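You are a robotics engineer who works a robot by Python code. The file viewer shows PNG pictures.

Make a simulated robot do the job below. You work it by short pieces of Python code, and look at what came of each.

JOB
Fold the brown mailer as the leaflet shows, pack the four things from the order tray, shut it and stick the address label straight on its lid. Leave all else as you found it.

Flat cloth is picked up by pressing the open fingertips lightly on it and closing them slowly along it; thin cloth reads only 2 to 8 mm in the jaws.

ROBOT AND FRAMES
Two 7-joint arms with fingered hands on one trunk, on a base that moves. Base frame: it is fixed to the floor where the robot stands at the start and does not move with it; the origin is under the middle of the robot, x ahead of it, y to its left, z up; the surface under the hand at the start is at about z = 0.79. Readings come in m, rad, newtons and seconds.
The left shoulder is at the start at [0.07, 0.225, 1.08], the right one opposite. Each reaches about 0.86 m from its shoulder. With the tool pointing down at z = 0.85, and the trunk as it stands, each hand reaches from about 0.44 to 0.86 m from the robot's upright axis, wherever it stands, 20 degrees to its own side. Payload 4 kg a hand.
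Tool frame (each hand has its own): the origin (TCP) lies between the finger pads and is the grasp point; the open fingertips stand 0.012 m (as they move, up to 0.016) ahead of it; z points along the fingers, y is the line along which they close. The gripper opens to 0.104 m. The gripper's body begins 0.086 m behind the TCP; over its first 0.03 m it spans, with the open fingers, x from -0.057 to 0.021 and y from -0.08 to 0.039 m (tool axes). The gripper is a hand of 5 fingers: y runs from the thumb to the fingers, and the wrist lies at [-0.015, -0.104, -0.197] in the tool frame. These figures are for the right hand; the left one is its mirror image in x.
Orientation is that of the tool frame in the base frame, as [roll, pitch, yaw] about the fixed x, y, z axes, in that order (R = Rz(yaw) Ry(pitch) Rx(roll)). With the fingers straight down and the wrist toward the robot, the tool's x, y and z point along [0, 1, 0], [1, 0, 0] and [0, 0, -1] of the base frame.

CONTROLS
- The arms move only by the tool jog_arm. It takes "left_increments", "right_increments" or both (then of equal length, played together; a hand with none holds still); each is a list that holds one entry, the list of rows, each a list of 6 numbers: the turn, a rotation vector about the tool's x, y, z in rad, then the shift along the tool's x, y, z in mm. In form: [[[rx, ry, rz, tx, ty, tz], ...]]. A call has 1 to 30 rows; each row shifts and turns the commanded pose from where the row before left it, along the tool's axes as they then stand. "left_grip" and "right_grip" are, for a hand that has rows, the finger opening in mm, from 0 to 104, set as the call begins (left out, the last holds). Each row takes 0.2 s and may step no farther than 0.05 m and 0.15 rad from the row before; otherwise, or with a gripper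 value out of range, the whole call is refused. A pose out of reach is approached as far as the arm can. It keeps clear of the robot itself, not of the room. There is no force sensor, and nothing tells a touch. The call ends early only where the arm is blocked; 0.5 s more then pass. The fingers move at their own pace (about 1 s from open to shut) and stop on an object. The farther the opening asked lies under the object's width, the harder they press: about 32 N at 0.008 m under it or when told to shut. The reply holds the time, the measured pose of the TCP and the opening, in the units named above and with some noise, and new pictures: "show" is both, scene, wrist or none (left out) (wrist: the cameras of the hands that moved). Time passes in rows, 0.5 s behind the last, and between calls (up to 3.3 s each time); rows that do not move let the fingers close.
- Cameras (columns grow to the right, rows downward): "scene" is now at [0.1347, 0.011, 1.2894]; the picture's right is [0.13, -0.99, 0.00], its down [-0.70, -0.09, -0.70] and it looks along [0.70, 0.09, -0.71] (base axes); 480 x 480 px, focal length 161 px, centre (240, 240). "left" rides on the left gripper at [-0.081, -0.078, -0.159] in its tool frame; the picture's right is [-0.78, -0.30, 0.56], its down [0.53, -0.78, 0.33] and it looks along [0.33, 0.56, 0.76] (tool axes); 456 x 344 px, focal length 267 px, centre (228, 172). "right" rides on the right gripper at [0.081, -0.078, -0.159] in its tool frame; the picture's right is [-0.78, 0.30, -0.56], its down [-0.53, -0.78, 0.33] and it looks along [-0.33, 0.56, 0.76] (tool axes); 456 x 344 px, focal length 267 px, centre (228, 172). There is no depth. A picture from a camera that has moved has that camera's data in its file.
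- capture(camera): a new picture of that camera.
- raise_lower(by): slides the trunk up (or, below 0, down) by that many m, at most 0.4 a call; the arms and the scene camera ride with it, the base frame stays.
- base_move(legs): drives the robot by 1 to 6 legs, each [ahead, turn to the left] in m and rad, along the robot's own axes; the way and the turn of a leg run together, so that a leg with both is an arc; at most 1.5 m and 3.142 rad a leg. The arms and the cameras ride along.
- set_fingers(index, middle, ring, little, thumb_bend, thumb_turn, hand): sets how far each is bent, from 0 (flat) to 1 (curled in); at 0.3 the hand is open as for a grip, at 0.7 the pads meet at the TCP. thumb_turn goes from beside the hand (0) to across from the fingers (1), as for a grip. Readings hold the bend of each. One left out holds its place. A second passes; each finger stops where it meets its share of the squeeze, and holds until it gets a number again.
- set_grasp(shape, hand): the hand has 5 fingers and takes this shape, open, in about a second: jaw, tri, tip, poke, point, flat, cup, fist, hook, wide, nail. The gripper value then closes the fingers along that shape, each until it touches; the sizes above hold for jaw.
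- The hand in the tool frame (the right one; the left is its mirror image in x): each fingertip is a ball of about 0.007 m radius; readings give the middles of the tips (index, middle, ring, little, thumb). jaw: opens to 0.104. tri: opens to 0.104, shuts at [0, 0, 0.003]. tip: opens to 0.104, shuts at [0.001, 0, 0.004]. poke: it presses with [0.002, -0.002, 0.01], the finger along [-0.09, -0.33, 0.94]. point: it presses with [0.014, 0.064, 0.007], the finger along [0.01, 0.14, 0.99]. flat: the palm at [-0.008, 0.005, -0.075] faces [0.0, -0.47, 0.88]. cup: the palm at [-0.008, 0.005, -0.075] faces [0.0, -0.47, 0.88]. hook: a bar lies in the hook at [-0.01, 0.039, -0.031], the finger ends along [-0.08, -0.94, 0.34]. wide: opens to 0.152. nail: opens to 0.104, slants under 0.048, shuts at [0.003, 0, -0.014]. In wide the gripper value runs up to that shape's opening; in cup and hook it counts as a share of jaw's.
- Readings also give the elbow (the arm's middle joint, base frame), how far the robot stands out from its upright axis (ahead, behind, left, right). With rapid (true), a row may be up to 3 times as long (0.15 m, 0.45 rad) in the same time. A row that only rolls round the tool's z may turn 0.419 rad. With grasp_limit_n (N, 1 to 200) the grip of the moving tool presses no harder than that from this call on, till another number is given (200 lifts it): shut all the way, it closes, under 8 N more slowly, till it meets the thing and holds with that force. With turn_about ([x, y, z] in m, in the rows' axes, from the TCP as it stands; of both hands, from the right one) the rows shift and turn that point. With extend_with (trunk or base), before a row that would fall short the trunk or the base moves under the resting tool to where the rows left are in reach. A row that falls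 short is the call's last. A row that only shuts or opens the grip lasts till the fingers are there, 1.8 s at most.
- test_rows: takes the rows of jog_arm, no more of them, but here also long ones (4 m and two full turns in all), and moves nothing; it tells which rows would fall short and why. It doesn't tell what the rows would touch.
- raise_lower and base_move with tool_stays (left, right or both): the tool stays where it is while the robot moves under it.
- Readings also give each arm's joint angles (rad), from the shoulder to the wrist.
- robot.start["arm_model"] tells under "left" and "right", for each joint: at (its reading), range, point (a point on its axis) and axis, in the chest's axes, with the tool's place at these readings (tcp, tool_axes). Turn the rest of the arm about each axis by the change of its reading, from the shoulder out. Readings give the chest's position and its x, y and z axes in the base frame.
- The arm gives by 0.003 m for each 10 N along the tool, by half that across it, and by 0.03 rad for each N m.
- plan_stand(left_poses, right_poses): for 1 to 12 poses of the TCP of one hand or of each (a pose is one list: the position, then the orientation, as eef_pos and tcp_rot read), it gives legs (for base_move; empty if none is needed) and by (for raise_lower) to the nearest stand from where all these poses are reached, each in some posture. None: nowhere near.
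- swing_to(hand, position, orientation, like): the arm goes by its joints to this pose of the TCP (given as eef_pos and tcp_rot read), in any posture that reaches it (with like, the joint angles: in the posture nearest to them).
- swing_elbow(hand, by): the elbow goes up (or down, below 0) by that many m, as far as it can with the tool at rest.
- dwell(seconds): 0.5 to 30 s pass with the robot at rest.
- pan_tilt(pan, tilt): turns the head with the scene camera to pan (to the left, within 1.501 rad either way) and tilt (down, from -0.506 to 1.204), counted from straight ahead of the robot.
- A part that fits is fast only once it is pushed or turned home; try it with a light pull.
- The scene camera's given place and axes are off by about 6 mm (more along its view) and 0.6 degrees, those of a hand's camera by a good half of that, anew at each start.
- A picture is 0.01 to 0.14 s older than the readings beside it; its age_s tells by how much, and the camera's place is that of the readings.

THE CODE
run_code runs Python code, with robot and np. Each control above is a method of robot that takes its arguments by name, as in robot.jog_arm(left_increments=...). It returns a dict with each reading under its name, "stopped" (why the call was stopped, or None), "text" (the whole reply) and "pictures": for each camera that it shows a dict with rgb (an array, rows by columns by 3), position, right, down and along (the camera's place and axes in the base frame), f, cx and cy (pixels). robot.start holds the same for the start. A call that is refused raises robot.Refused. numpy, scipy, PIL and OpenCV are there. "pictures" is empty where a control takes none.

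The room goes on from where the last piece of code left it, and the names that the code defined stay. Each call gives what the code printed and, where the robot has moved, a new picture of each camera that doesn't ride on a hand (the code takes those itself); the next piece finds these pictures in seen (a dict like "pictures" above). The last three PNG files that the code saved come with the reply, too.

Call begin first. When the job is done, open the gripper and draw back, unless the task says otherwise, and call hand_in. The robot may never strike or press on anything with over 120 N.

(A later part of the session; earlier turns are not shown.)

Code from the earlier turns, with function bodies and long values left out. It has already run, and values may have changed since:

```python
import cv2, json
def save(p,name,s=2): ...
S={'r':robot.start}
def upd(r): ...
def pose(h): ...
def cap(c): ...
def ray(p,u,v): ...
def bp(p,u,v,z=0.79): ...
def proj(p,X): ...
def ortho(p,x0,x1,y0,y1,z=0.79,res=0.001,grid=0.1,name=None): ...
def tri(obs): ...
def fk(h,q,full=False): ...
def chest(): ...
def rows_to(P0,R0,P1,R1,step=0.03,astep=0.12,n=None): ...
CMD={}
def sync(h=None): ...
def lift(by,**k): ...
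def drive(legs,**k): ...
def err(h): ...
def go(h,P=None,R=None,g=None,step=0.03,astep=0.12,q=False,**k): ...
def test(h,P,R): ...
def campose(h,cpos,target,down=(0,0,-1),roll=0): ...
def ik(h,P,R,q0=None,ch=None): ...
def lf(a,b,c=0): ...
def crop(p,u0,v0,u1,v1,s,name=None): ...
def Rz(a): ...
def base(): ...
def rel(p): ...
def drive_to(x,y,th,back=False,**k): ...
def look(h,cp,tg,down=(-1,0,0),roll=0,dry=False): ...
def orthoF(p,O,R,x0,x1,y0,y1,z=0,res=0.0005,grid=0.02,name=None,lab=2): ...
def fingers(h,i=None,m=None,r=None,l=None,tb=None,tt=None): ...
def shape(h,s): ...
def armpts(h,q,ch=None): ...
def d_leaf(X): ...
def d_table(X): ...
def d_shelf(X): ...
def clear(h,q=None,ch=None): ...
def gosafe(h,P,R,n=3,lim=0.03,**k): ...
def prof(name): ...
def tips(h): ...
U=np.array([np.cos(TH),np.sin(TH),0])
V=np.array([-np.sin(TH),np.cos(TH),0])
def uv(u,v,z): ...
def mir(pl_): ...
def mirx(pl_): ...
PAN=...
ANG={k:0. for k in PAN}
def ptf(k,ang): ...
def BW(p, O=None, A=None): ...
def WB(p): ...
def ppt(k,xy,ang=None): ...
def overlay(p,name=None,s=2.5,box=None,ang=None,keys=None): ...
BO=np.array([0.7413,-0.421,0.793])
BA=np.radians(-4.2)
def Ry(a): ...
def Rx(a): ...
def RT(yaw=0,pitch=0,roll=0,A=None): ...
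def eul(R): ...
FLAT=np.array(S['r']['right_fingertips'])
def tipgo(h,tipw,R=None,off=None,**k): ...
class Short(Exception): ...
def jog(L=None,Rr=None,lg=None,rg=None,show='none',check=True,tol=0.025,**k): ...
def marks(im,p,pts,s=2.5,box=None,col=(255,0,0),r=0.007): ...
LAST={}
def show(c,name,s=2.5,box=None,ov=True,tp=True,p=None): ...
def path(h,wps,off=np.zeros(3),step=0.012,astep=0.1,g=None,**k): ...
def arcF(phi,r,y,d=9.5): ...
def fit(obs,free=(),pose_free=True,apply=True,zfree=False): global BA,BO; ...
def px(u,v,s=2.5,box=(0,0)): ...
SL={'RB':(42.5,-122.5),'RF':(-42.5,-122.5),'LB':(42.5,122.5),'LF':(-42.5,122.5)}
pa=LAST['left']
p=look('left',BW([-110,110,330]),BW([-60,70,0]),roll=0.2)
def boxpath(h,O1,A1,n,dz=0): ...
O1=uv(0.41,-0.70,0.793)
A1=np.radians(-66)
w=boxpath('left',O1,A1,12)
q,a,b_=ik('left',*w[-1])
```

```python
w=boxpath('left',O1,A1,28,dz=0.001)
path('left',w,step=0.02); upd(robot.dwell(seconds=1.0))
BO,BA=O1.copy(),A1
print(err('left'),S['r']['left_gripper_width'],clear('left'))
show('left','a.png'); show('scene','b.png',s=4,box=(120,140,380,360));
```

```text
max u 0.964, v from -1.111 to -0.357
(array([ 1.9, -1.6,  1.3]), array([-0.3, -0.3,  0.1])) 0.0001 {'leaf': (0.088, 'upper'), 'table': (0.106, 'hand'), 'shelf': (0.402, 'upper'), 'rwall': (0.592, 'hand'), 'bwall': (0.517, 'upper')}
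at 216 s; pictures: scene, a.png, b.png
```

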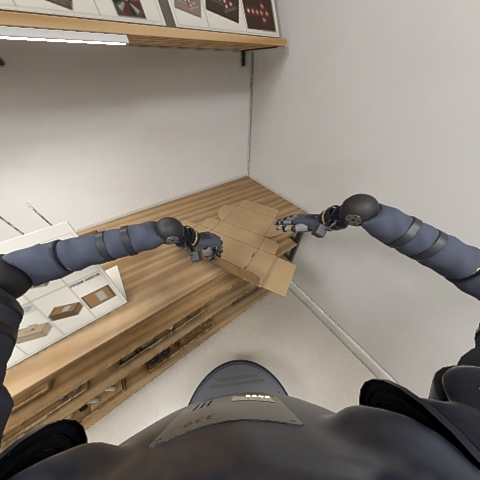

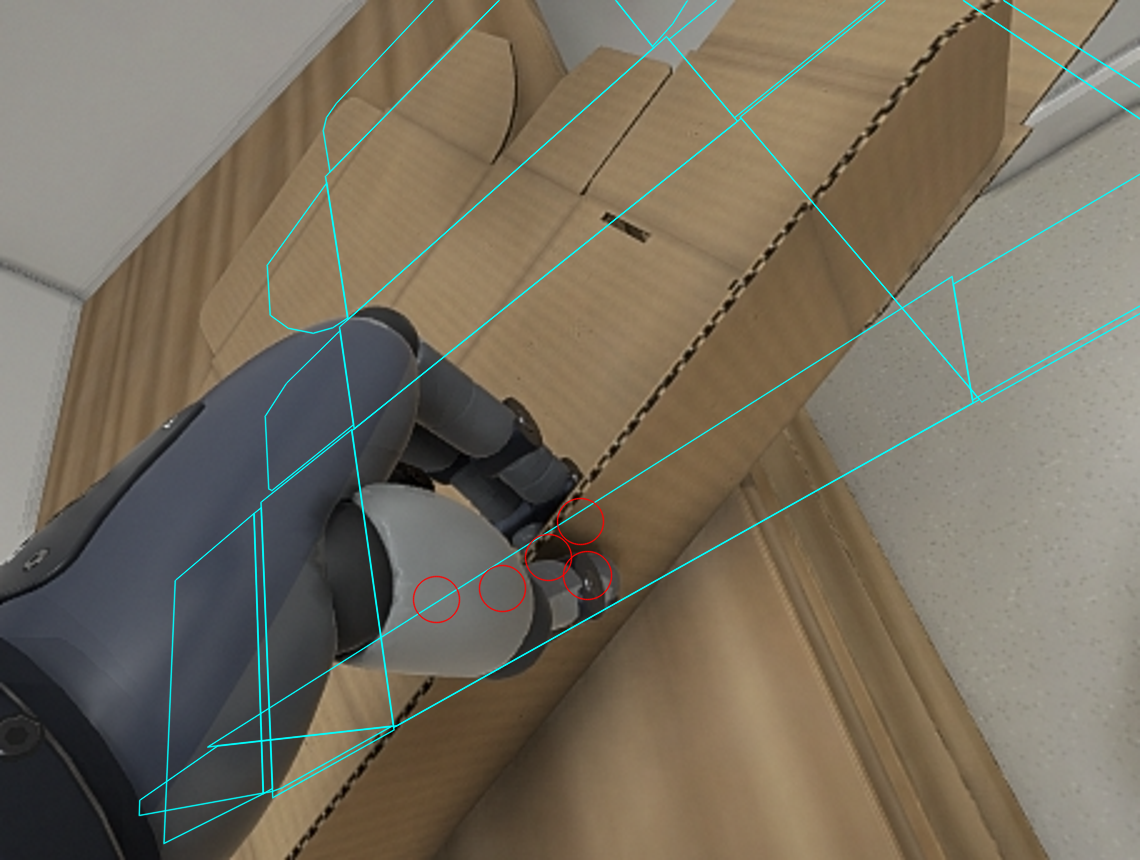

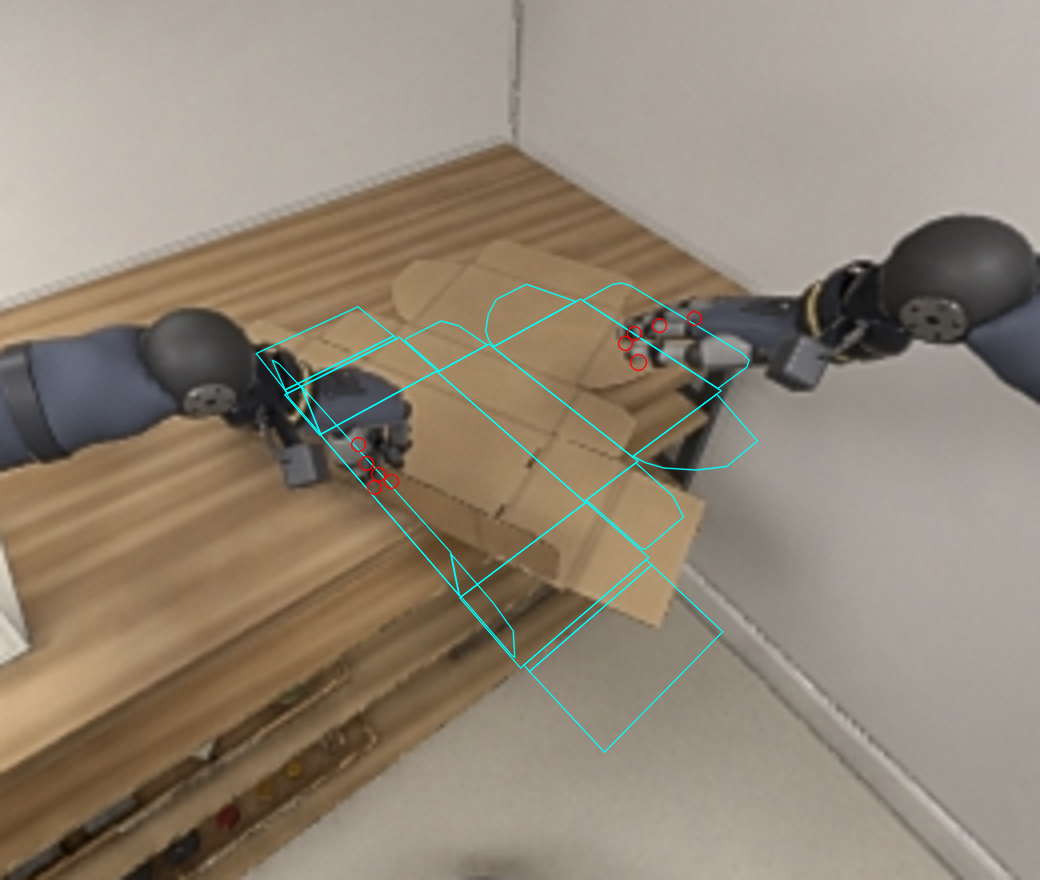

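```python
pa=LAST['left']
fit([(pa,'base',SL['RB'],px(626,227)),(pa,'base',(83.5,-126),px(583,193)),(pa,'lid',(167,-118),px(493,162)),(pa,'base',(-83.5,-128),px(868,325)),(pa,'lid',(326,-118),px(385,111)),
  (pa,'F',((-165.5,-100,-1.5),(-165.5,100,-1.5)),px(700,335)),(pa,'F',((-165.5,-100,-1.5),(-165.5,100,-1.5)),px(290,858))],free=['F'])
print(BO,np.degrees(BA),BO@U,BO@V); print(WB(tips('left')))
show('left','a.png',p=pa);
```

```text
shift [25.9 25.3 22.4  0. ] {'F': np.float64(85.3)} res [ 0.8 -1.1 -0.6 -0.1 -1.   0.6  0.1  0.9 -0.  -1.1 -0.6  0.7]
[ 0.6542 -0.4879  0.793 ] -43.564576191049476 0.4431081912667409 -0.6853631789527348
[[-78.4084 -22.2105  56.5555]
 [-77.4683  -7.5674  57.1523]
 [-74.5208   8.0794  61.6623]
 [-66.2185  21.6156  73.0106]
 [-91.7439 -12.8295  56.8579]]
at 216 s; pictures: a.png
```

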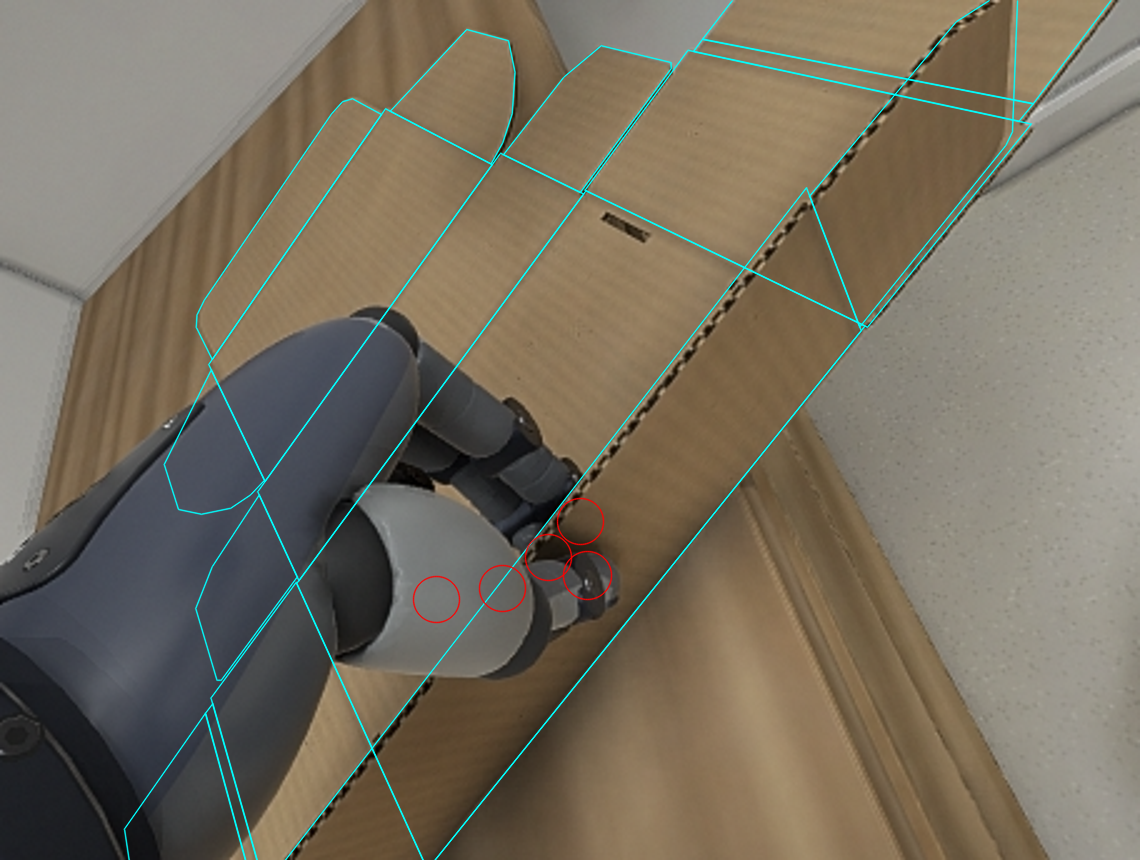

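```python
go('left',g=0,grasp_limit_n=32); upd(robot.dwell(seconds=1.0))
O1=BW([-60,-25,0]); A1=BA
w=boxpath('left',O1,A1,6); path('left',w,step=0.02); BO,BA=O1.copy(),A1
fc=BW([100,0,0]); A1=BA-np.radians(18); O1=fc-Rz(A1)@[0.1,0,0]
w=boxpath('left',O1,A1,8); path('left',w,step=0.02); BO,BA=O1.copy(),A1
upd(robot.dwell(seconds=1.0)); print(BO@U,BO@V,np.degrees(BA),clear('left'))
show('left','a.png'); show('scene','b.png',s=4,box=(120,140,380,360));
```

```text
left at [ 0.581  -0.4404  0.8533] err [ 2.2 -1.5  1.3] [-0.3 -0.1  0.3] w 0.0001
max u 0.739, v from -1.084 to -0.442
max u 0.733, v from -1.052 to -0.450
0.4242236582868642 -0.6332590782321968 -61.564576191049476 {'leaf': (0.094, 'fore'), 'table': (0.107, 'hand'), 'shelf': (0.404, 'upper'), 'rwall': (0.652, 'hand'), 'bwall': (0.519, 'fore')}
at 222 s; pictures: scene, a.png, b.png
```

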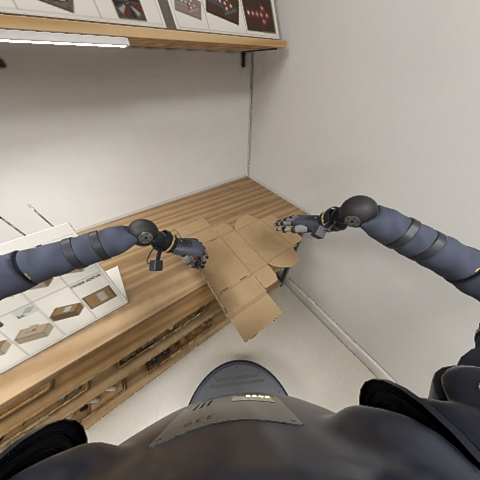

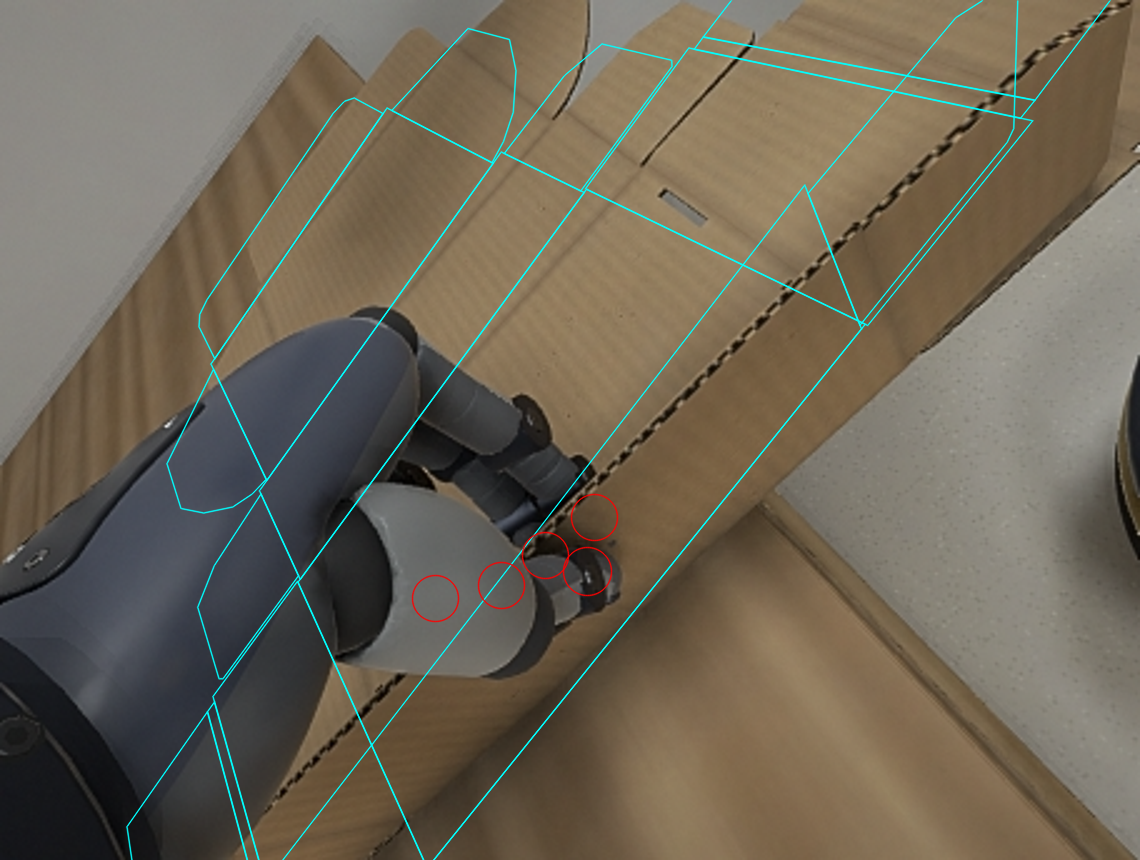

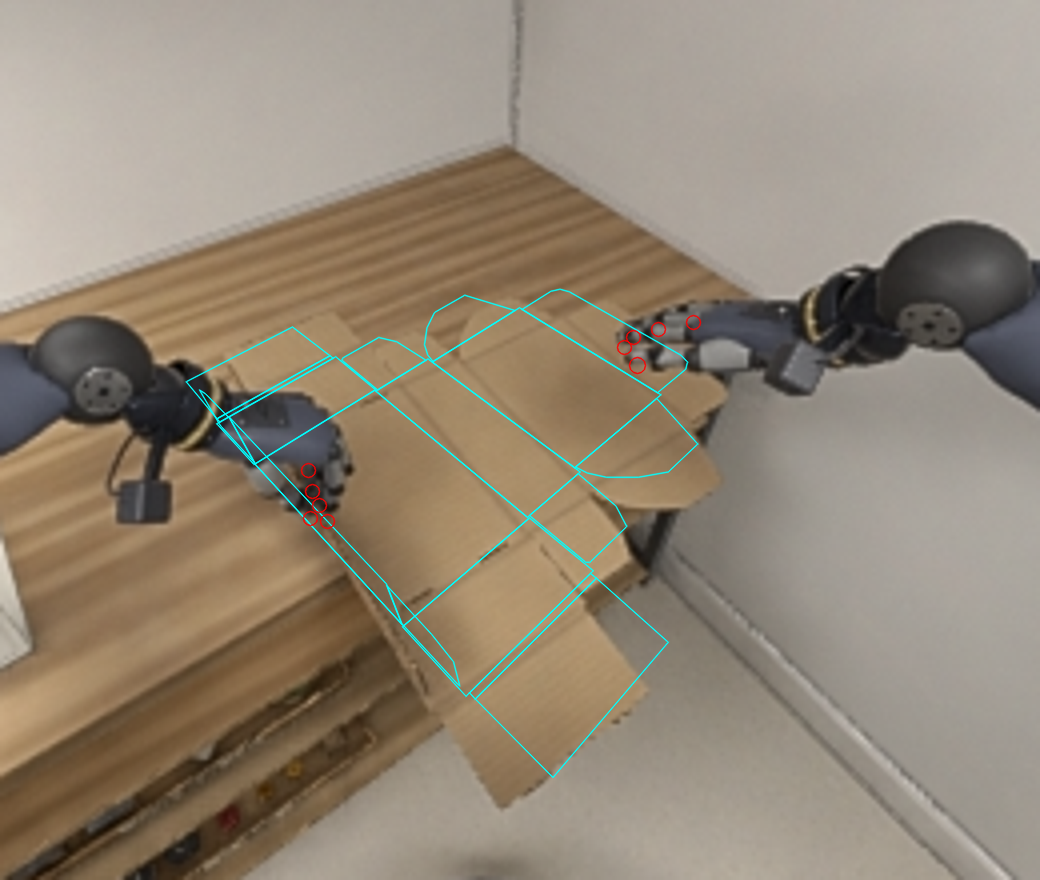

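```python
go('left',g=45); upd(robot.dwell(seconds=0.5))
go('left',CMD['left'][0]+[0,0,0.07])
pa=cap('left'); 
BA=np.radians(-70); BO=uv(0.41,-0.635,0.793)
p=look('left',BW([-130,40,330]),BW([10,60,0]),down=-Rz(BA)[:,0],roll=-0.3)
show('left','a.png',p=p); print(clear('left'))
```

```text
left at [ 0.5626 -0.3776  0.8532] err [ 0.8 -1.9  1.2] [-0.4 -0.3  0. ] w 0.0432
left at [ 0.5628 -0.3771  0.9222] err [ 1.  -1.4  0.2] [-0.4 -0.3  0. ] w 0.0434
left at [ 0.6143 -0.3598  0.9325] err [ 1.7 -1.3 -0.9] [-0.1 -0.2 -0.2] w 0.0434
{'leaf': (0.066, 'fore'), 'table': (0.166, 'hand'), 'shelf': (0.327, 'fore'), 'rwall': (0.674, 'hand'), 'bwall': (0.436, 'fore')}
at 228 s; pictures: scene, a.png
```

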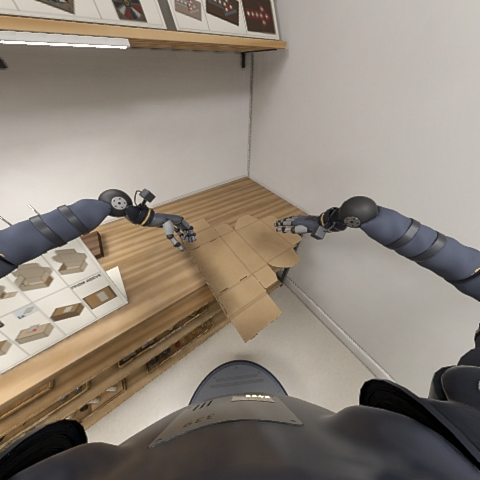

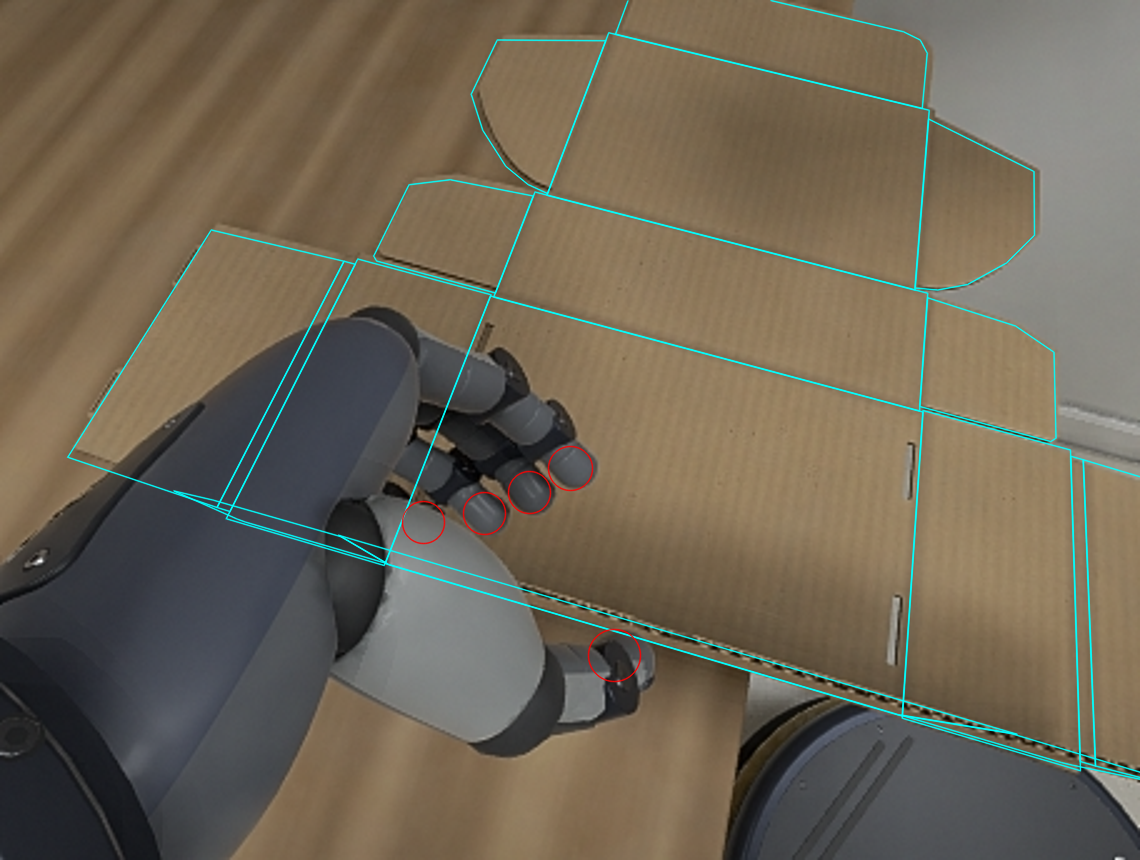

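```python
fit([(p,'base',SL['RB'],px(910,470)),(p,'base',SL['RF'],px(895,630)),(p,'base',(84,-126),px(921,407)),(p,'base',(84,126),px(496,289)),(p,'lid',(326,-118),px(933,108))])
print(BO@U,BO@V,np.degrees(BA), bp(p,*px(748,675),0.791)@U)
MCP=np.array([[8,30,-82],[-11,33,-85],[-30,30,-86],[-46,22,-88.]])
def hand_sph(h,tp):
    tp=np.array(tp)*1000.; m=np.array([1 if h=='right' else -1,1,1.]); tp=tp*m
    out=[]
    def seg(a,b,r0,r1,n,name):
        for s in np.linspace(0,1,n): out.append((a+(b-a)*s,r0+(r1-r0)*s,name))
    def mid(a,b,l1,l2,dirv):
        d=np.linalg.norm(b-a); e=(b-a)/d; d=min(d,l1+l2-1e-6); x=(l1*l1-l2*l2+d*d)/(2*d); y=np.sqrt(max(0,l1*l1-x*x)); n=dirv-e*(e@dirv); n/=np.linalg.norm(n)+1e-9
        return a+e*x+n*y
    for i,nm in enumerate(['idx','mid','ring','lit']):
        a=MCP[i]; b=tp[i]; e=b-a; l1,l2=[(46,43),(50,46),(48,43),(40,37)][i]
        pip=mid(a,b,l1,l2,np.array([0,e[2],-e[1]]))
        seg(a,pip,9.5,9,5,nm); seg(pip,b,9,7,6,nm)
    a=np.array([8,-28,-98.]); b=tp[4]; e=b-a
    pip=mid(a,b,52,54,np.array([0.3,-e[2]/100,e[1]/100]))
    seg(a,pip,16,12,5,'thumb'); seg(pip,b,10,7,6,'thumb')
    for x in (6,-15,-38): seg(np.array([x,15,-88.]),np.array([-15+(x+15)*0.6,-55,-118.]),15,19,5,'palm')
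    seg(np.array([-15,-65,-140.]),np.array([-15,-104,-197.]),33,45,3,'wrist')
    out.append((np.array([85,-84,-168.]),28,'cam')); seg(np.array([70,-80,-168.]),np.array([10,-80,-160.]),10,10,4,'cam')
    return np.array([o[0] for o in out])*m/1000,np.array([o[1] for o in out]),[o[2] for o in out]
def pdist(k,X,ang):
    R,t=ptf(k,ang); L=(X-t)@R; L[:,2]+=1.5; poly=np.array(PAN[k][3],np.float32)
    d2=np.array([max(0,-cv2.pointPolygonTest(poly,(float(a),float(b)),True)) for a,b in L[:,:2]])
    return np.hypot(d2,L[:,2])-1.5
def hclear(h,P,R,tp,ang=None,thr=12):
    ang=ANG if ang is None else {**ANG,**ang}
    c,r,n=hand_sph(h,tp); Xw=c@R.T+P; X=WB(Xw); res={}
    for k in PAN:
        d=pdist(k,X,ang)-r; i=d.argmin()
        if d[i]<thr: res[k]=(round(float(d[i])),n[i])
    d=np.hypot(np.maximum(0,0.355-Xw@U),np.maximum(0,Xw[:,2]-0.790))*1000-r; i=d.argmin()
    if d[i]<thr: res['table']=(round(float(d[i])),n[i])
    return res
def hh(Pl,Rl,tl,Pr,Rr,tr):
    c,r,n=hand_sph('left',tl); c2,r2,n2=hand_sph('right',tr)
    D=np.linalg.norm((c@Rl.T+Pl)[:,None]-(c2@Rr.T+Pr)[None],axis=2)*1000-r[:,None]-r2[None]; i,j=np.unravel_index(D.argmin(),D.shape); return round(D[i,j]),n[i],n2[j]
def arcB(phi,r,y,d=10):
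    a=np.radians(phi); return BW([82+r*np.cos(a)+d*np.sin(a),y,r*np.sin(a)-d*np.cos(a)])
tl=np.array(robot.start['left_fingertips']); tl[4]=[-0.107,-0.046,-0.09]
Rl=RT(0); Pl=BW([5,15,7])-Rl@tl[1]
print('left',hclear('left',Pl,Rl,tl,{'B':131}),ik('left',Pl,Rl),clear('left',ik('left',Pl,Rl)[0]))
q=None
plan=[(-8,100,-105,105,38),(10,100,-100,105,36),(30,95,-95,115,32),(50,85,-92,125,28),(70,75,-90,135,24),(90,68,-90,145,20),(110,66,-90,150,15),(131,66,-90,150,10)]
for phi,r_,y,yaw,pit in plan:
    R=RT(yaw,pit); P=arcB(phi,r_,y)-R@FLAT[0]; q,a,b_=ik('right',P,R,q)
    print(phi,hclear('right',P,R,FLAT,{'B':max(phi,0)}),q.round(2),round(a,3),min(clear('right',q).items(),key=lambda x:x[1][0]),hh(Pl,Rl,tl,P,R,FLAT))
```

```text
shift [ 0.6 -1.5 -0.5  0. ] {} res [-0.5  0.6  0.2 -1.2 -0.2  0.1  0.4  0.5 -0.   0.9]
0.410061031387357 -0.6365814478179269 -70.53015296114255 0.3553862161256613
left {'base': (0, 'mid'), 'F': (10, 'thumb'), 'lid': (5, 'mid'), 'T': (0, 'wrist'), 'table': (3, 'mid')} (array([ 1.3177,  0.7704, -1.6749,  1.79  ,  1.3271, -0.6944, -0.0003]), np.float64(1.7680354243677817e-06), np.float64(2.1102739817607216e-05)) {'leaf': (0.085, 'fore'), 'table': (0.059, 'hand'), 'shelf': (0.407, 'upper'), 'rwall': (0.622, 'hand'), 'bwall': (0.524, 'fore')}
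-8 {'lid': (9, 'idx'), 'WR': (1, 'idx')} [ 0.51  1.03 -1.32  1.54  0.67  0.42  0.27] 0.0 ('table', (0.139, 'hand')) (192, 'idx', 'idx')
10 {'B': (10, 'idx'), 'BR': (5, 'thumb'), 'lid': (-5, 'idx'), 'WR': (-10, 'idx')} [ 0.57  1.11 -1.32  1.66  0.67  0.32  0.3 ] 0.0 ('table', (0.135, 'hand')) (189, 'idx', 'idx')
30 {'B': (6, 'idx'), 'BR': (4, 'thumb'), 'lid': (-3, 'idx'), 'WR': (-5, 'idx')} [ 1.02  1.14 -1.73  1.67  0.35  0.36  0.73] 0.0 ('table', (0.122, 'hand')) (178, 'idx', 'idx')
50 {'B': (0, 'idx'), 'BR': (6, 'thumb'), 'lid': (0, 'idx'), 'WR': (4, 'idx')} [ 1.34  1.09 -2.01  1.65  0.11  0.45  1.02] 0.0 ('table', (0.114, 'hand')) (158, 'mid', 'mid')
70 {'B': (0, 'idx'), 'BR': (11, 'thumb'), 'lid': (4, 'idx')} [ 1.52  0.99 -2.16  1.61 -0.03  0.56  1.17] 0.0 ('table', (0.105, 'hand')) (130, 'mid', 'mid')
90 {'B': (0, 'idx'), 'lid': (9, 'idx')} [ 1.61  0.87 -2.23  1.54 -0.11  0.68  1.24] 0.0 ('table', (0.094, 'hand')) (106, 'mid', 'mid')
110 {'B': (0, 'idx'), 'lid': (11, 'idx')} [ 1.69  0.78 -2.31  1.55 -0.18  0.68  1.32] 0.0 ('table', (0.092, 'hand')) (86, 'idx', 'mid')
131 {'B': (-1, 'mid'), 'lid': (11, 'idx')} [ 1.77  0.72 -2.39  1.64 -0.21  0.57  1.42] 0.0 ('table', (0.091, 'hand')) (69, 'idx', 'mid')
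at 228 s; pictures: none, as the robot has not moved
```

```python
go('left',BW([-45,15,150]),RT(0))
fingers('left',0.3,0.3,0.3,0.3,0,0); upd(robot.dwell(seconds=1.5)); tl=np.array(S['r']['left_fingertips']); print(tl*1000)
path('left',[(BW([8,15,60]),RT(0)),(BW([8,15,12]),None),(BW([8,15,0]),None)],tl[1]); print(WB(tips('left')),err('left'),S['r']['left_bend'])
R=RT(105,38)
path('right',[(BW([200,-230,110]),RT(100,20)),(BW([200,-235,30]),R),(BW([200,-235,-28]),R),(BW([185,-105,-28]),R)],FLAT[0],step=0.02)
print(WB(tips('right')),clear('right'))
show('scene','b.png',s=4,box=(120,140,380,360)); show('left','a.png');
```

```text
left at [ 0.6061 -0.4096  0.9424] err [ 0.7 -3.3 -0.6] [-0.1 -0.2  0.2] w 0.0434
[[  -6.    57.3    3.3]
 [  10.8   59.2    2.7]
 [  26.7   60.4   -0.8]
 [  41.6   54.2  -17.8]
 [-100.1  -57.8  -66.3]]
[[   7.7032   -0.1477    7.8708]
 [   8.9855   17.352     7.4605]
 [  10.8176   32.5017   12.3459]
 [   7.1052   49.5542   30.4059]
 [ -97.9397 -101.6599   97.8907]] (array([ 2.3, -0.9,  7. ]), array([-1.3, -1. , -0.2])) [0.31, 0.31, 0.3, 0.3, 0.0, 0.01]
[[ 184.3022 -103.0717  -29.2477]
 [ 202.5969  -86.9184  -27.4637]
 [ 227.6458  -90.5905  -28.8007]
 [ 255.1757 -107.9197  -31.9207]
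 [ 168.4633 -155.5939  -35.9475]] {'leaf': (0.597, 'hand'), 'table': (0.137, 'hand'), 'shelf': (0.82, 'hand'), 'rwall': (0.274, 'upper'), 'bwall': (0.77, 'hand')}
at 242 s; pictures: scene, b.png, a.png
```

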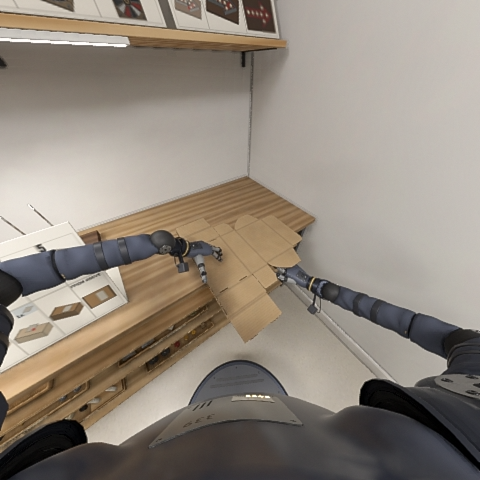

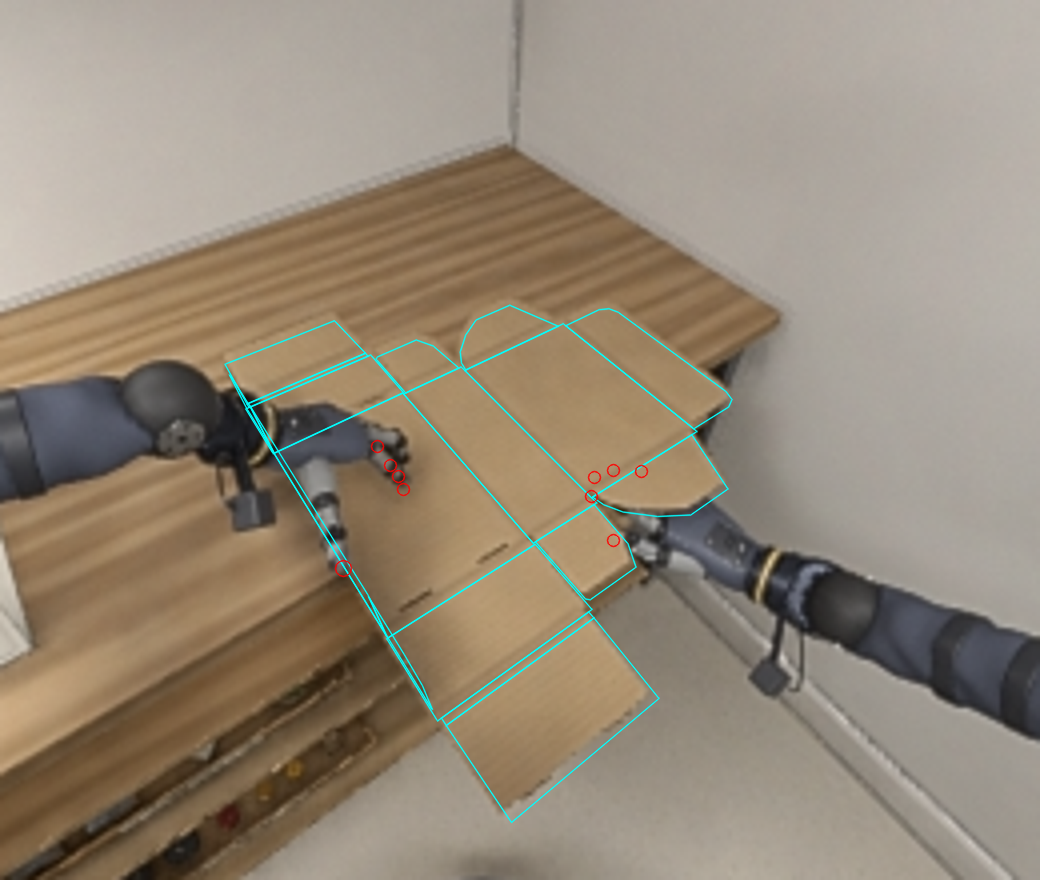

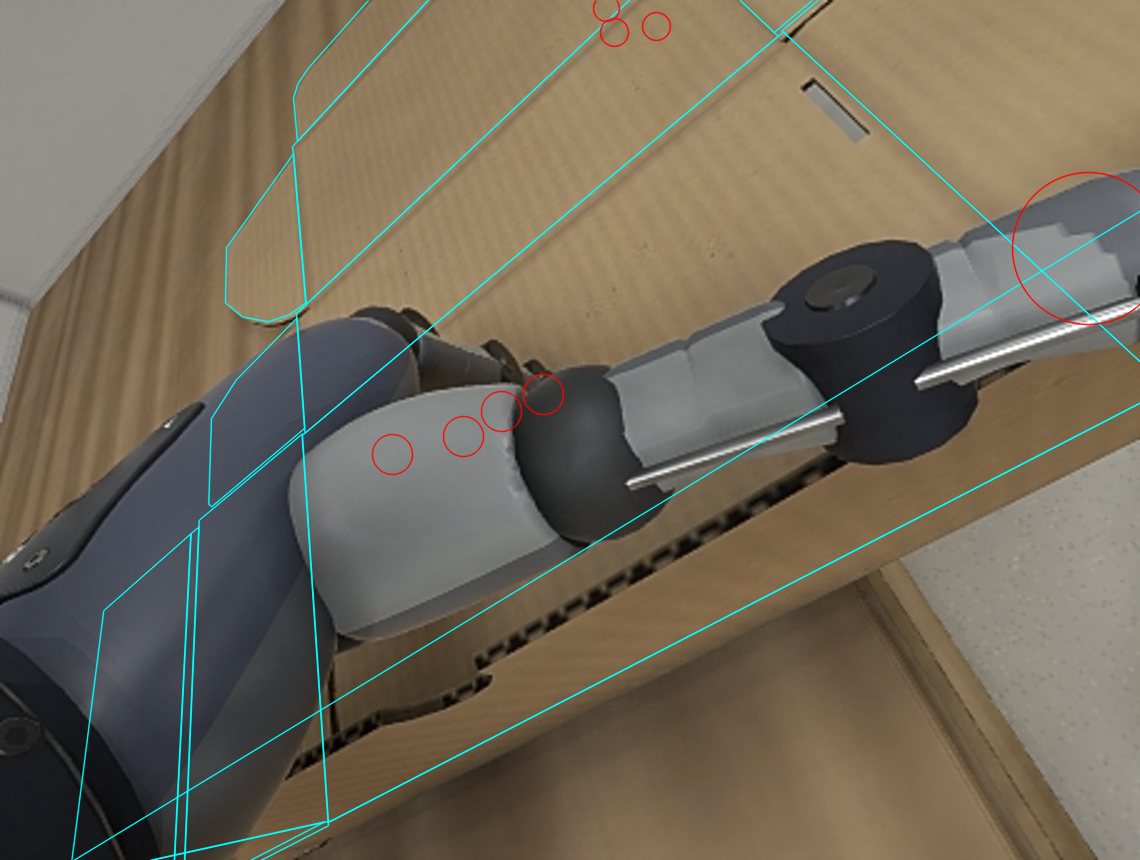

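```python
go('left',CMD['left'][0]+[0,0,-0.002]); 
wp=[(arcB(phi,r_,y),RT(yaw,pit)) for phi,r_,y,yaw,pit in plan[1:6]]
path('right',wp,FLAT[0],step=0.012); upd(robot.dwell(seconds=0.5))
ANG['B']=90
print(WB(tips('right')),err('right'),err('left'),clear('right'))
show('scene','b.png',s=4,box=(120,140,380,360)); show('left','a.png'); show('right','c.png');
```

```text
left at [ 0.5933 -0.408   0.8028] err [ 0.2 -4.   9.1] [-1.9 -1.3 -0.2] w 0.1575
[[  91.6114  -89.9447   76.7069]
 [  96.8238  -64.5922   71.2249]
 [ 118.1228  -52.3527   73.3246]
 [ 150.6532  -48.4384   76.7799]
 [ 113.9468 -139.5943   79.8517]] (array([-0.1, -0.7,  4.2]), array([ 0.6, -0.2, -0.3])) (array([ 2.7, -2.7,  8.4]), array([-2. , -1.5,  0.2])) {'leaf': (0.546, 'hand'), 'table': (0.098, 'hand'), 'shelf': (0.67, 'hand'), 'rwall': (0.217, 'upper'), 'bwall': (0.696, 'hand')}
at 246 s; pictures: scene, b.png, a.png, c.png
```

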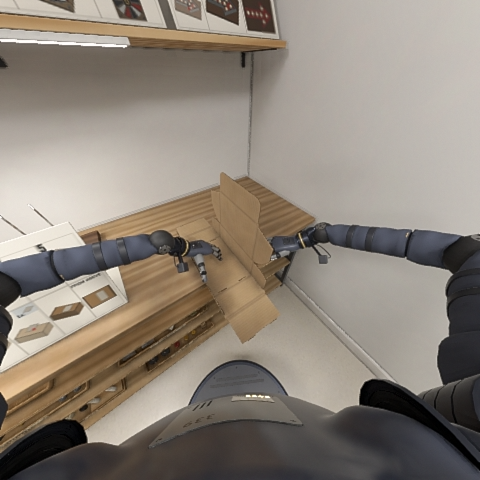

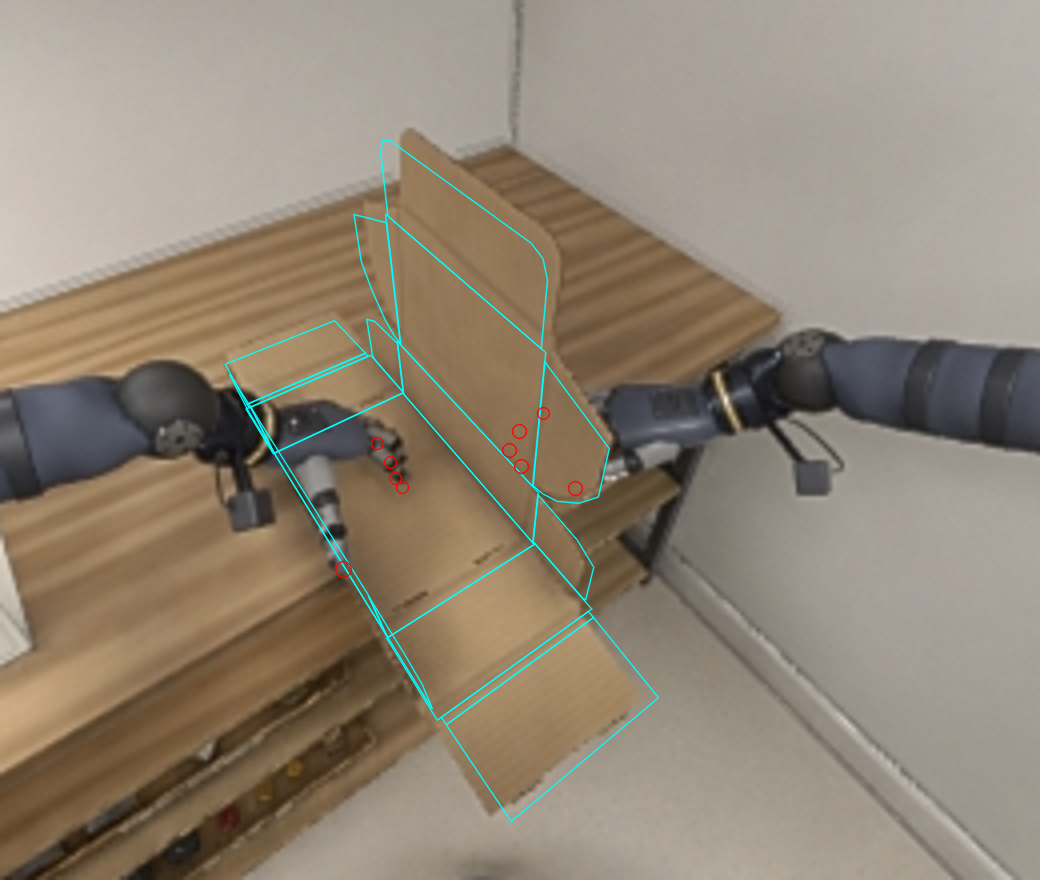

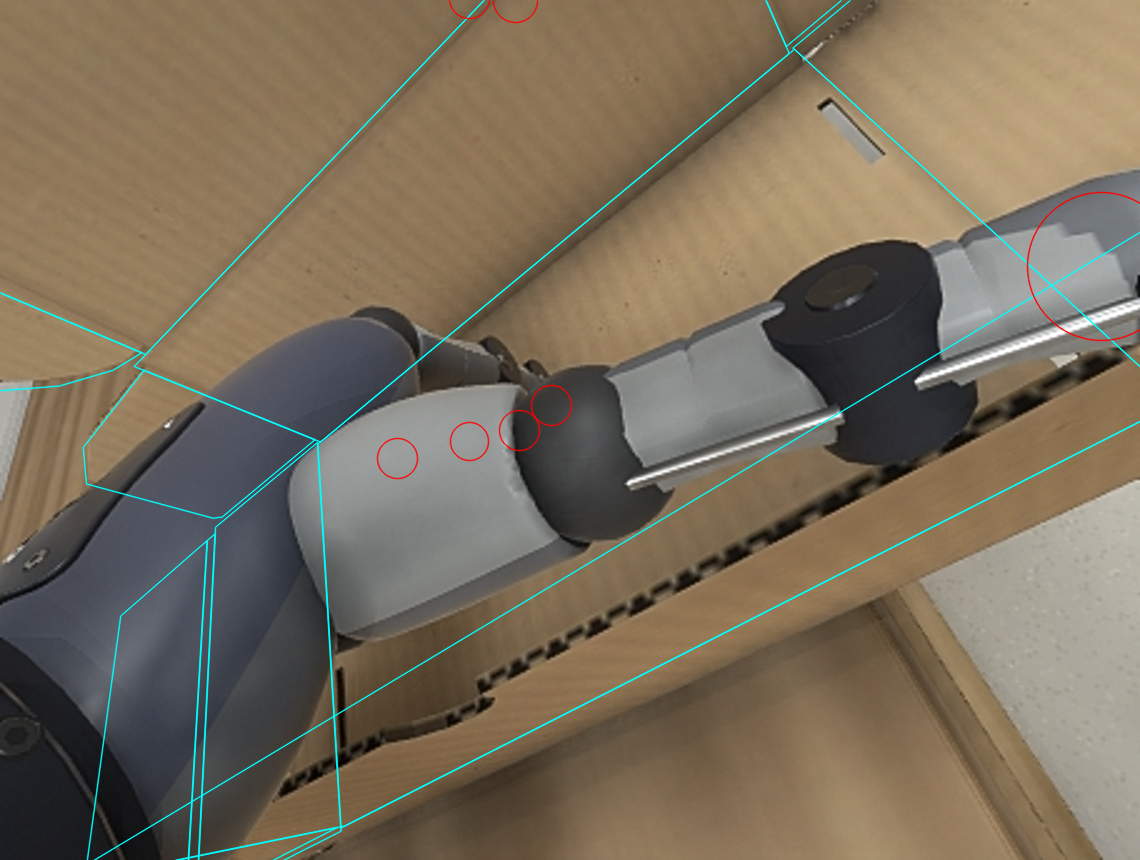

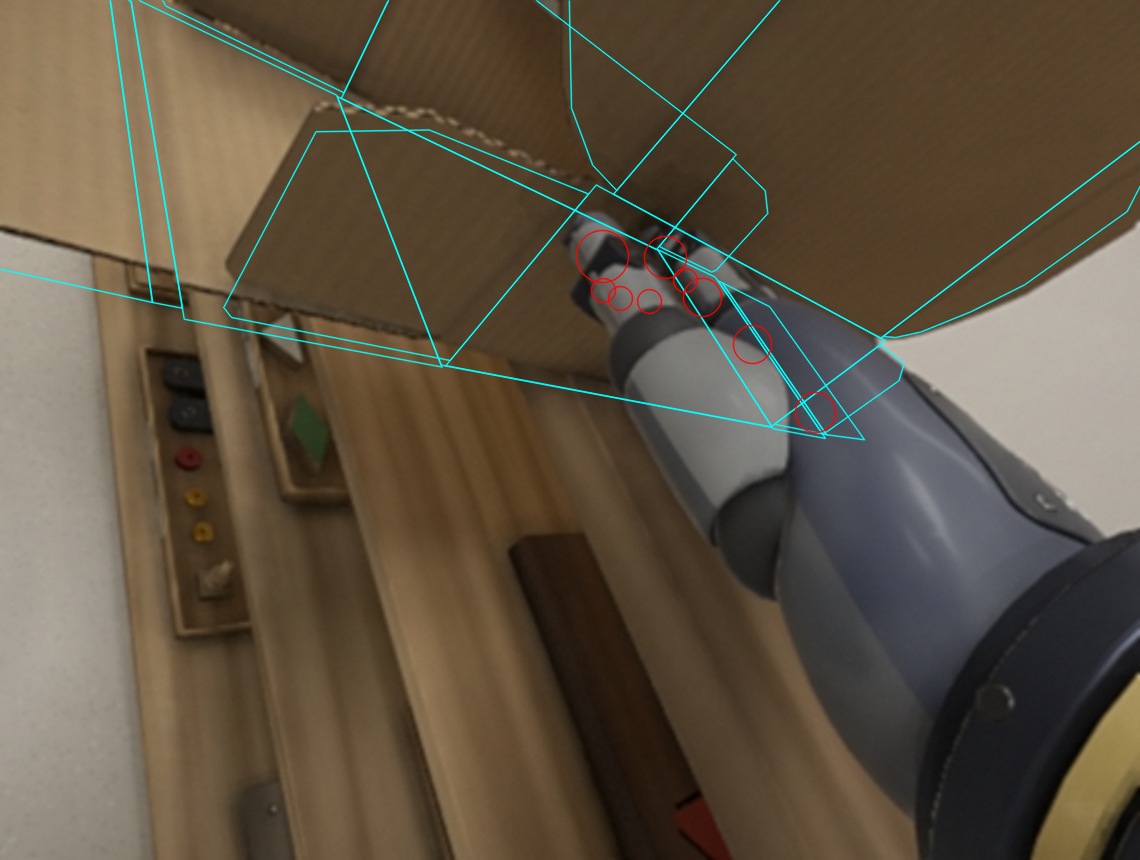

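```python
BO=BW([-2,0,0]); BA-=np.radians(1.0)
plan2=[(82,62,-70,150,18),(82,62,-10,155,14),(100,62,-10,155,12),(118,63,-10,155,10),(133,64,-10,155,8)]
q=None
for phi,r_,y,yaw,pit in plan2:
    R=RT(yaw,pit); P=arcB(phi,r_,y)-R@FLAT[0]; q,a,b_=ik('right',P,R,q)
    print(phi,hclear('right',P,R,FLAT,{'B':max(phi,0)}),q.round(2),round(a,3),min(clear('right',q).items(),key=lambda x:x[1][0]),hh(*pose('left'),tl,P,R,FLAT))
path('right',[(arcB(phi,r_,y),RT(yaw,pit)) for phi,r_,y,yaw,pit in plan2],FLAT[0],step=0.008); upd(robot.dwell(seconds=1.0))
ANG['B']=131
print(WB(tips('right')),err('right'),err('left'))
show('scene','b.png',s=4,box=(120,140,380,360)); show('left','a.png'); show('right','c.png');
```

```text
82 {'B': (0, 'idx')} [ 1.42  0.83 -1.92  1.38 -0.43  0.83  1.46] 0.0 ('table', (0.073, 'hand')) (93, 'mid', 'mid')
82 {'B': (0, 'idx'), 'lid': (12, 'idx')} [ 1.44  0.58 -1.92  1.03 -0.44  1.03  1.46] 0.0 ('table', (0.054, 'hand')) (72, 'mid', 'mid')
100 {'B': (-1, 'mid')} [ 1.48  0.58 -1.95  1.12 -0.47  0.95  1.53] 0.0 ('table', (0.061, 'hand')) (53, 'mid', 'mid')
118 {'B': (-2, 'mid')} [ 1.52  0.57 -1.99  1.2  -0.51  0.89  1.6 ] 0.0 ('table', (0.063, 'hand')) (33, 'mid', 'mid')
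133 {'B': (-3, 'mid')} [ 1.54  0.55 -2.03  1.24 -0.53  0.83  1.65] 0.0 ('table', (0.061, 'hand')) (18, 'mid', 'mid')
[[ 46.9724 -10.2116  53.6383]
 [ 41.9618  16.8742  60.5653]
 [ 62.9923  31.7485  56.9481]
 [ 93.1586  41.8263  65.546 ]
 [ 71.9579 -53.8897  72.9744]] (array([-0.2,  0.7,  2.6]), array([ 0.4, -0.3, -0.2])) (array([ 1.3, -4.3,  8.9]), array([-2. , -1.3, -0. ]))
at 252 s; pictures: scene, b.png, a.png, c.png
```

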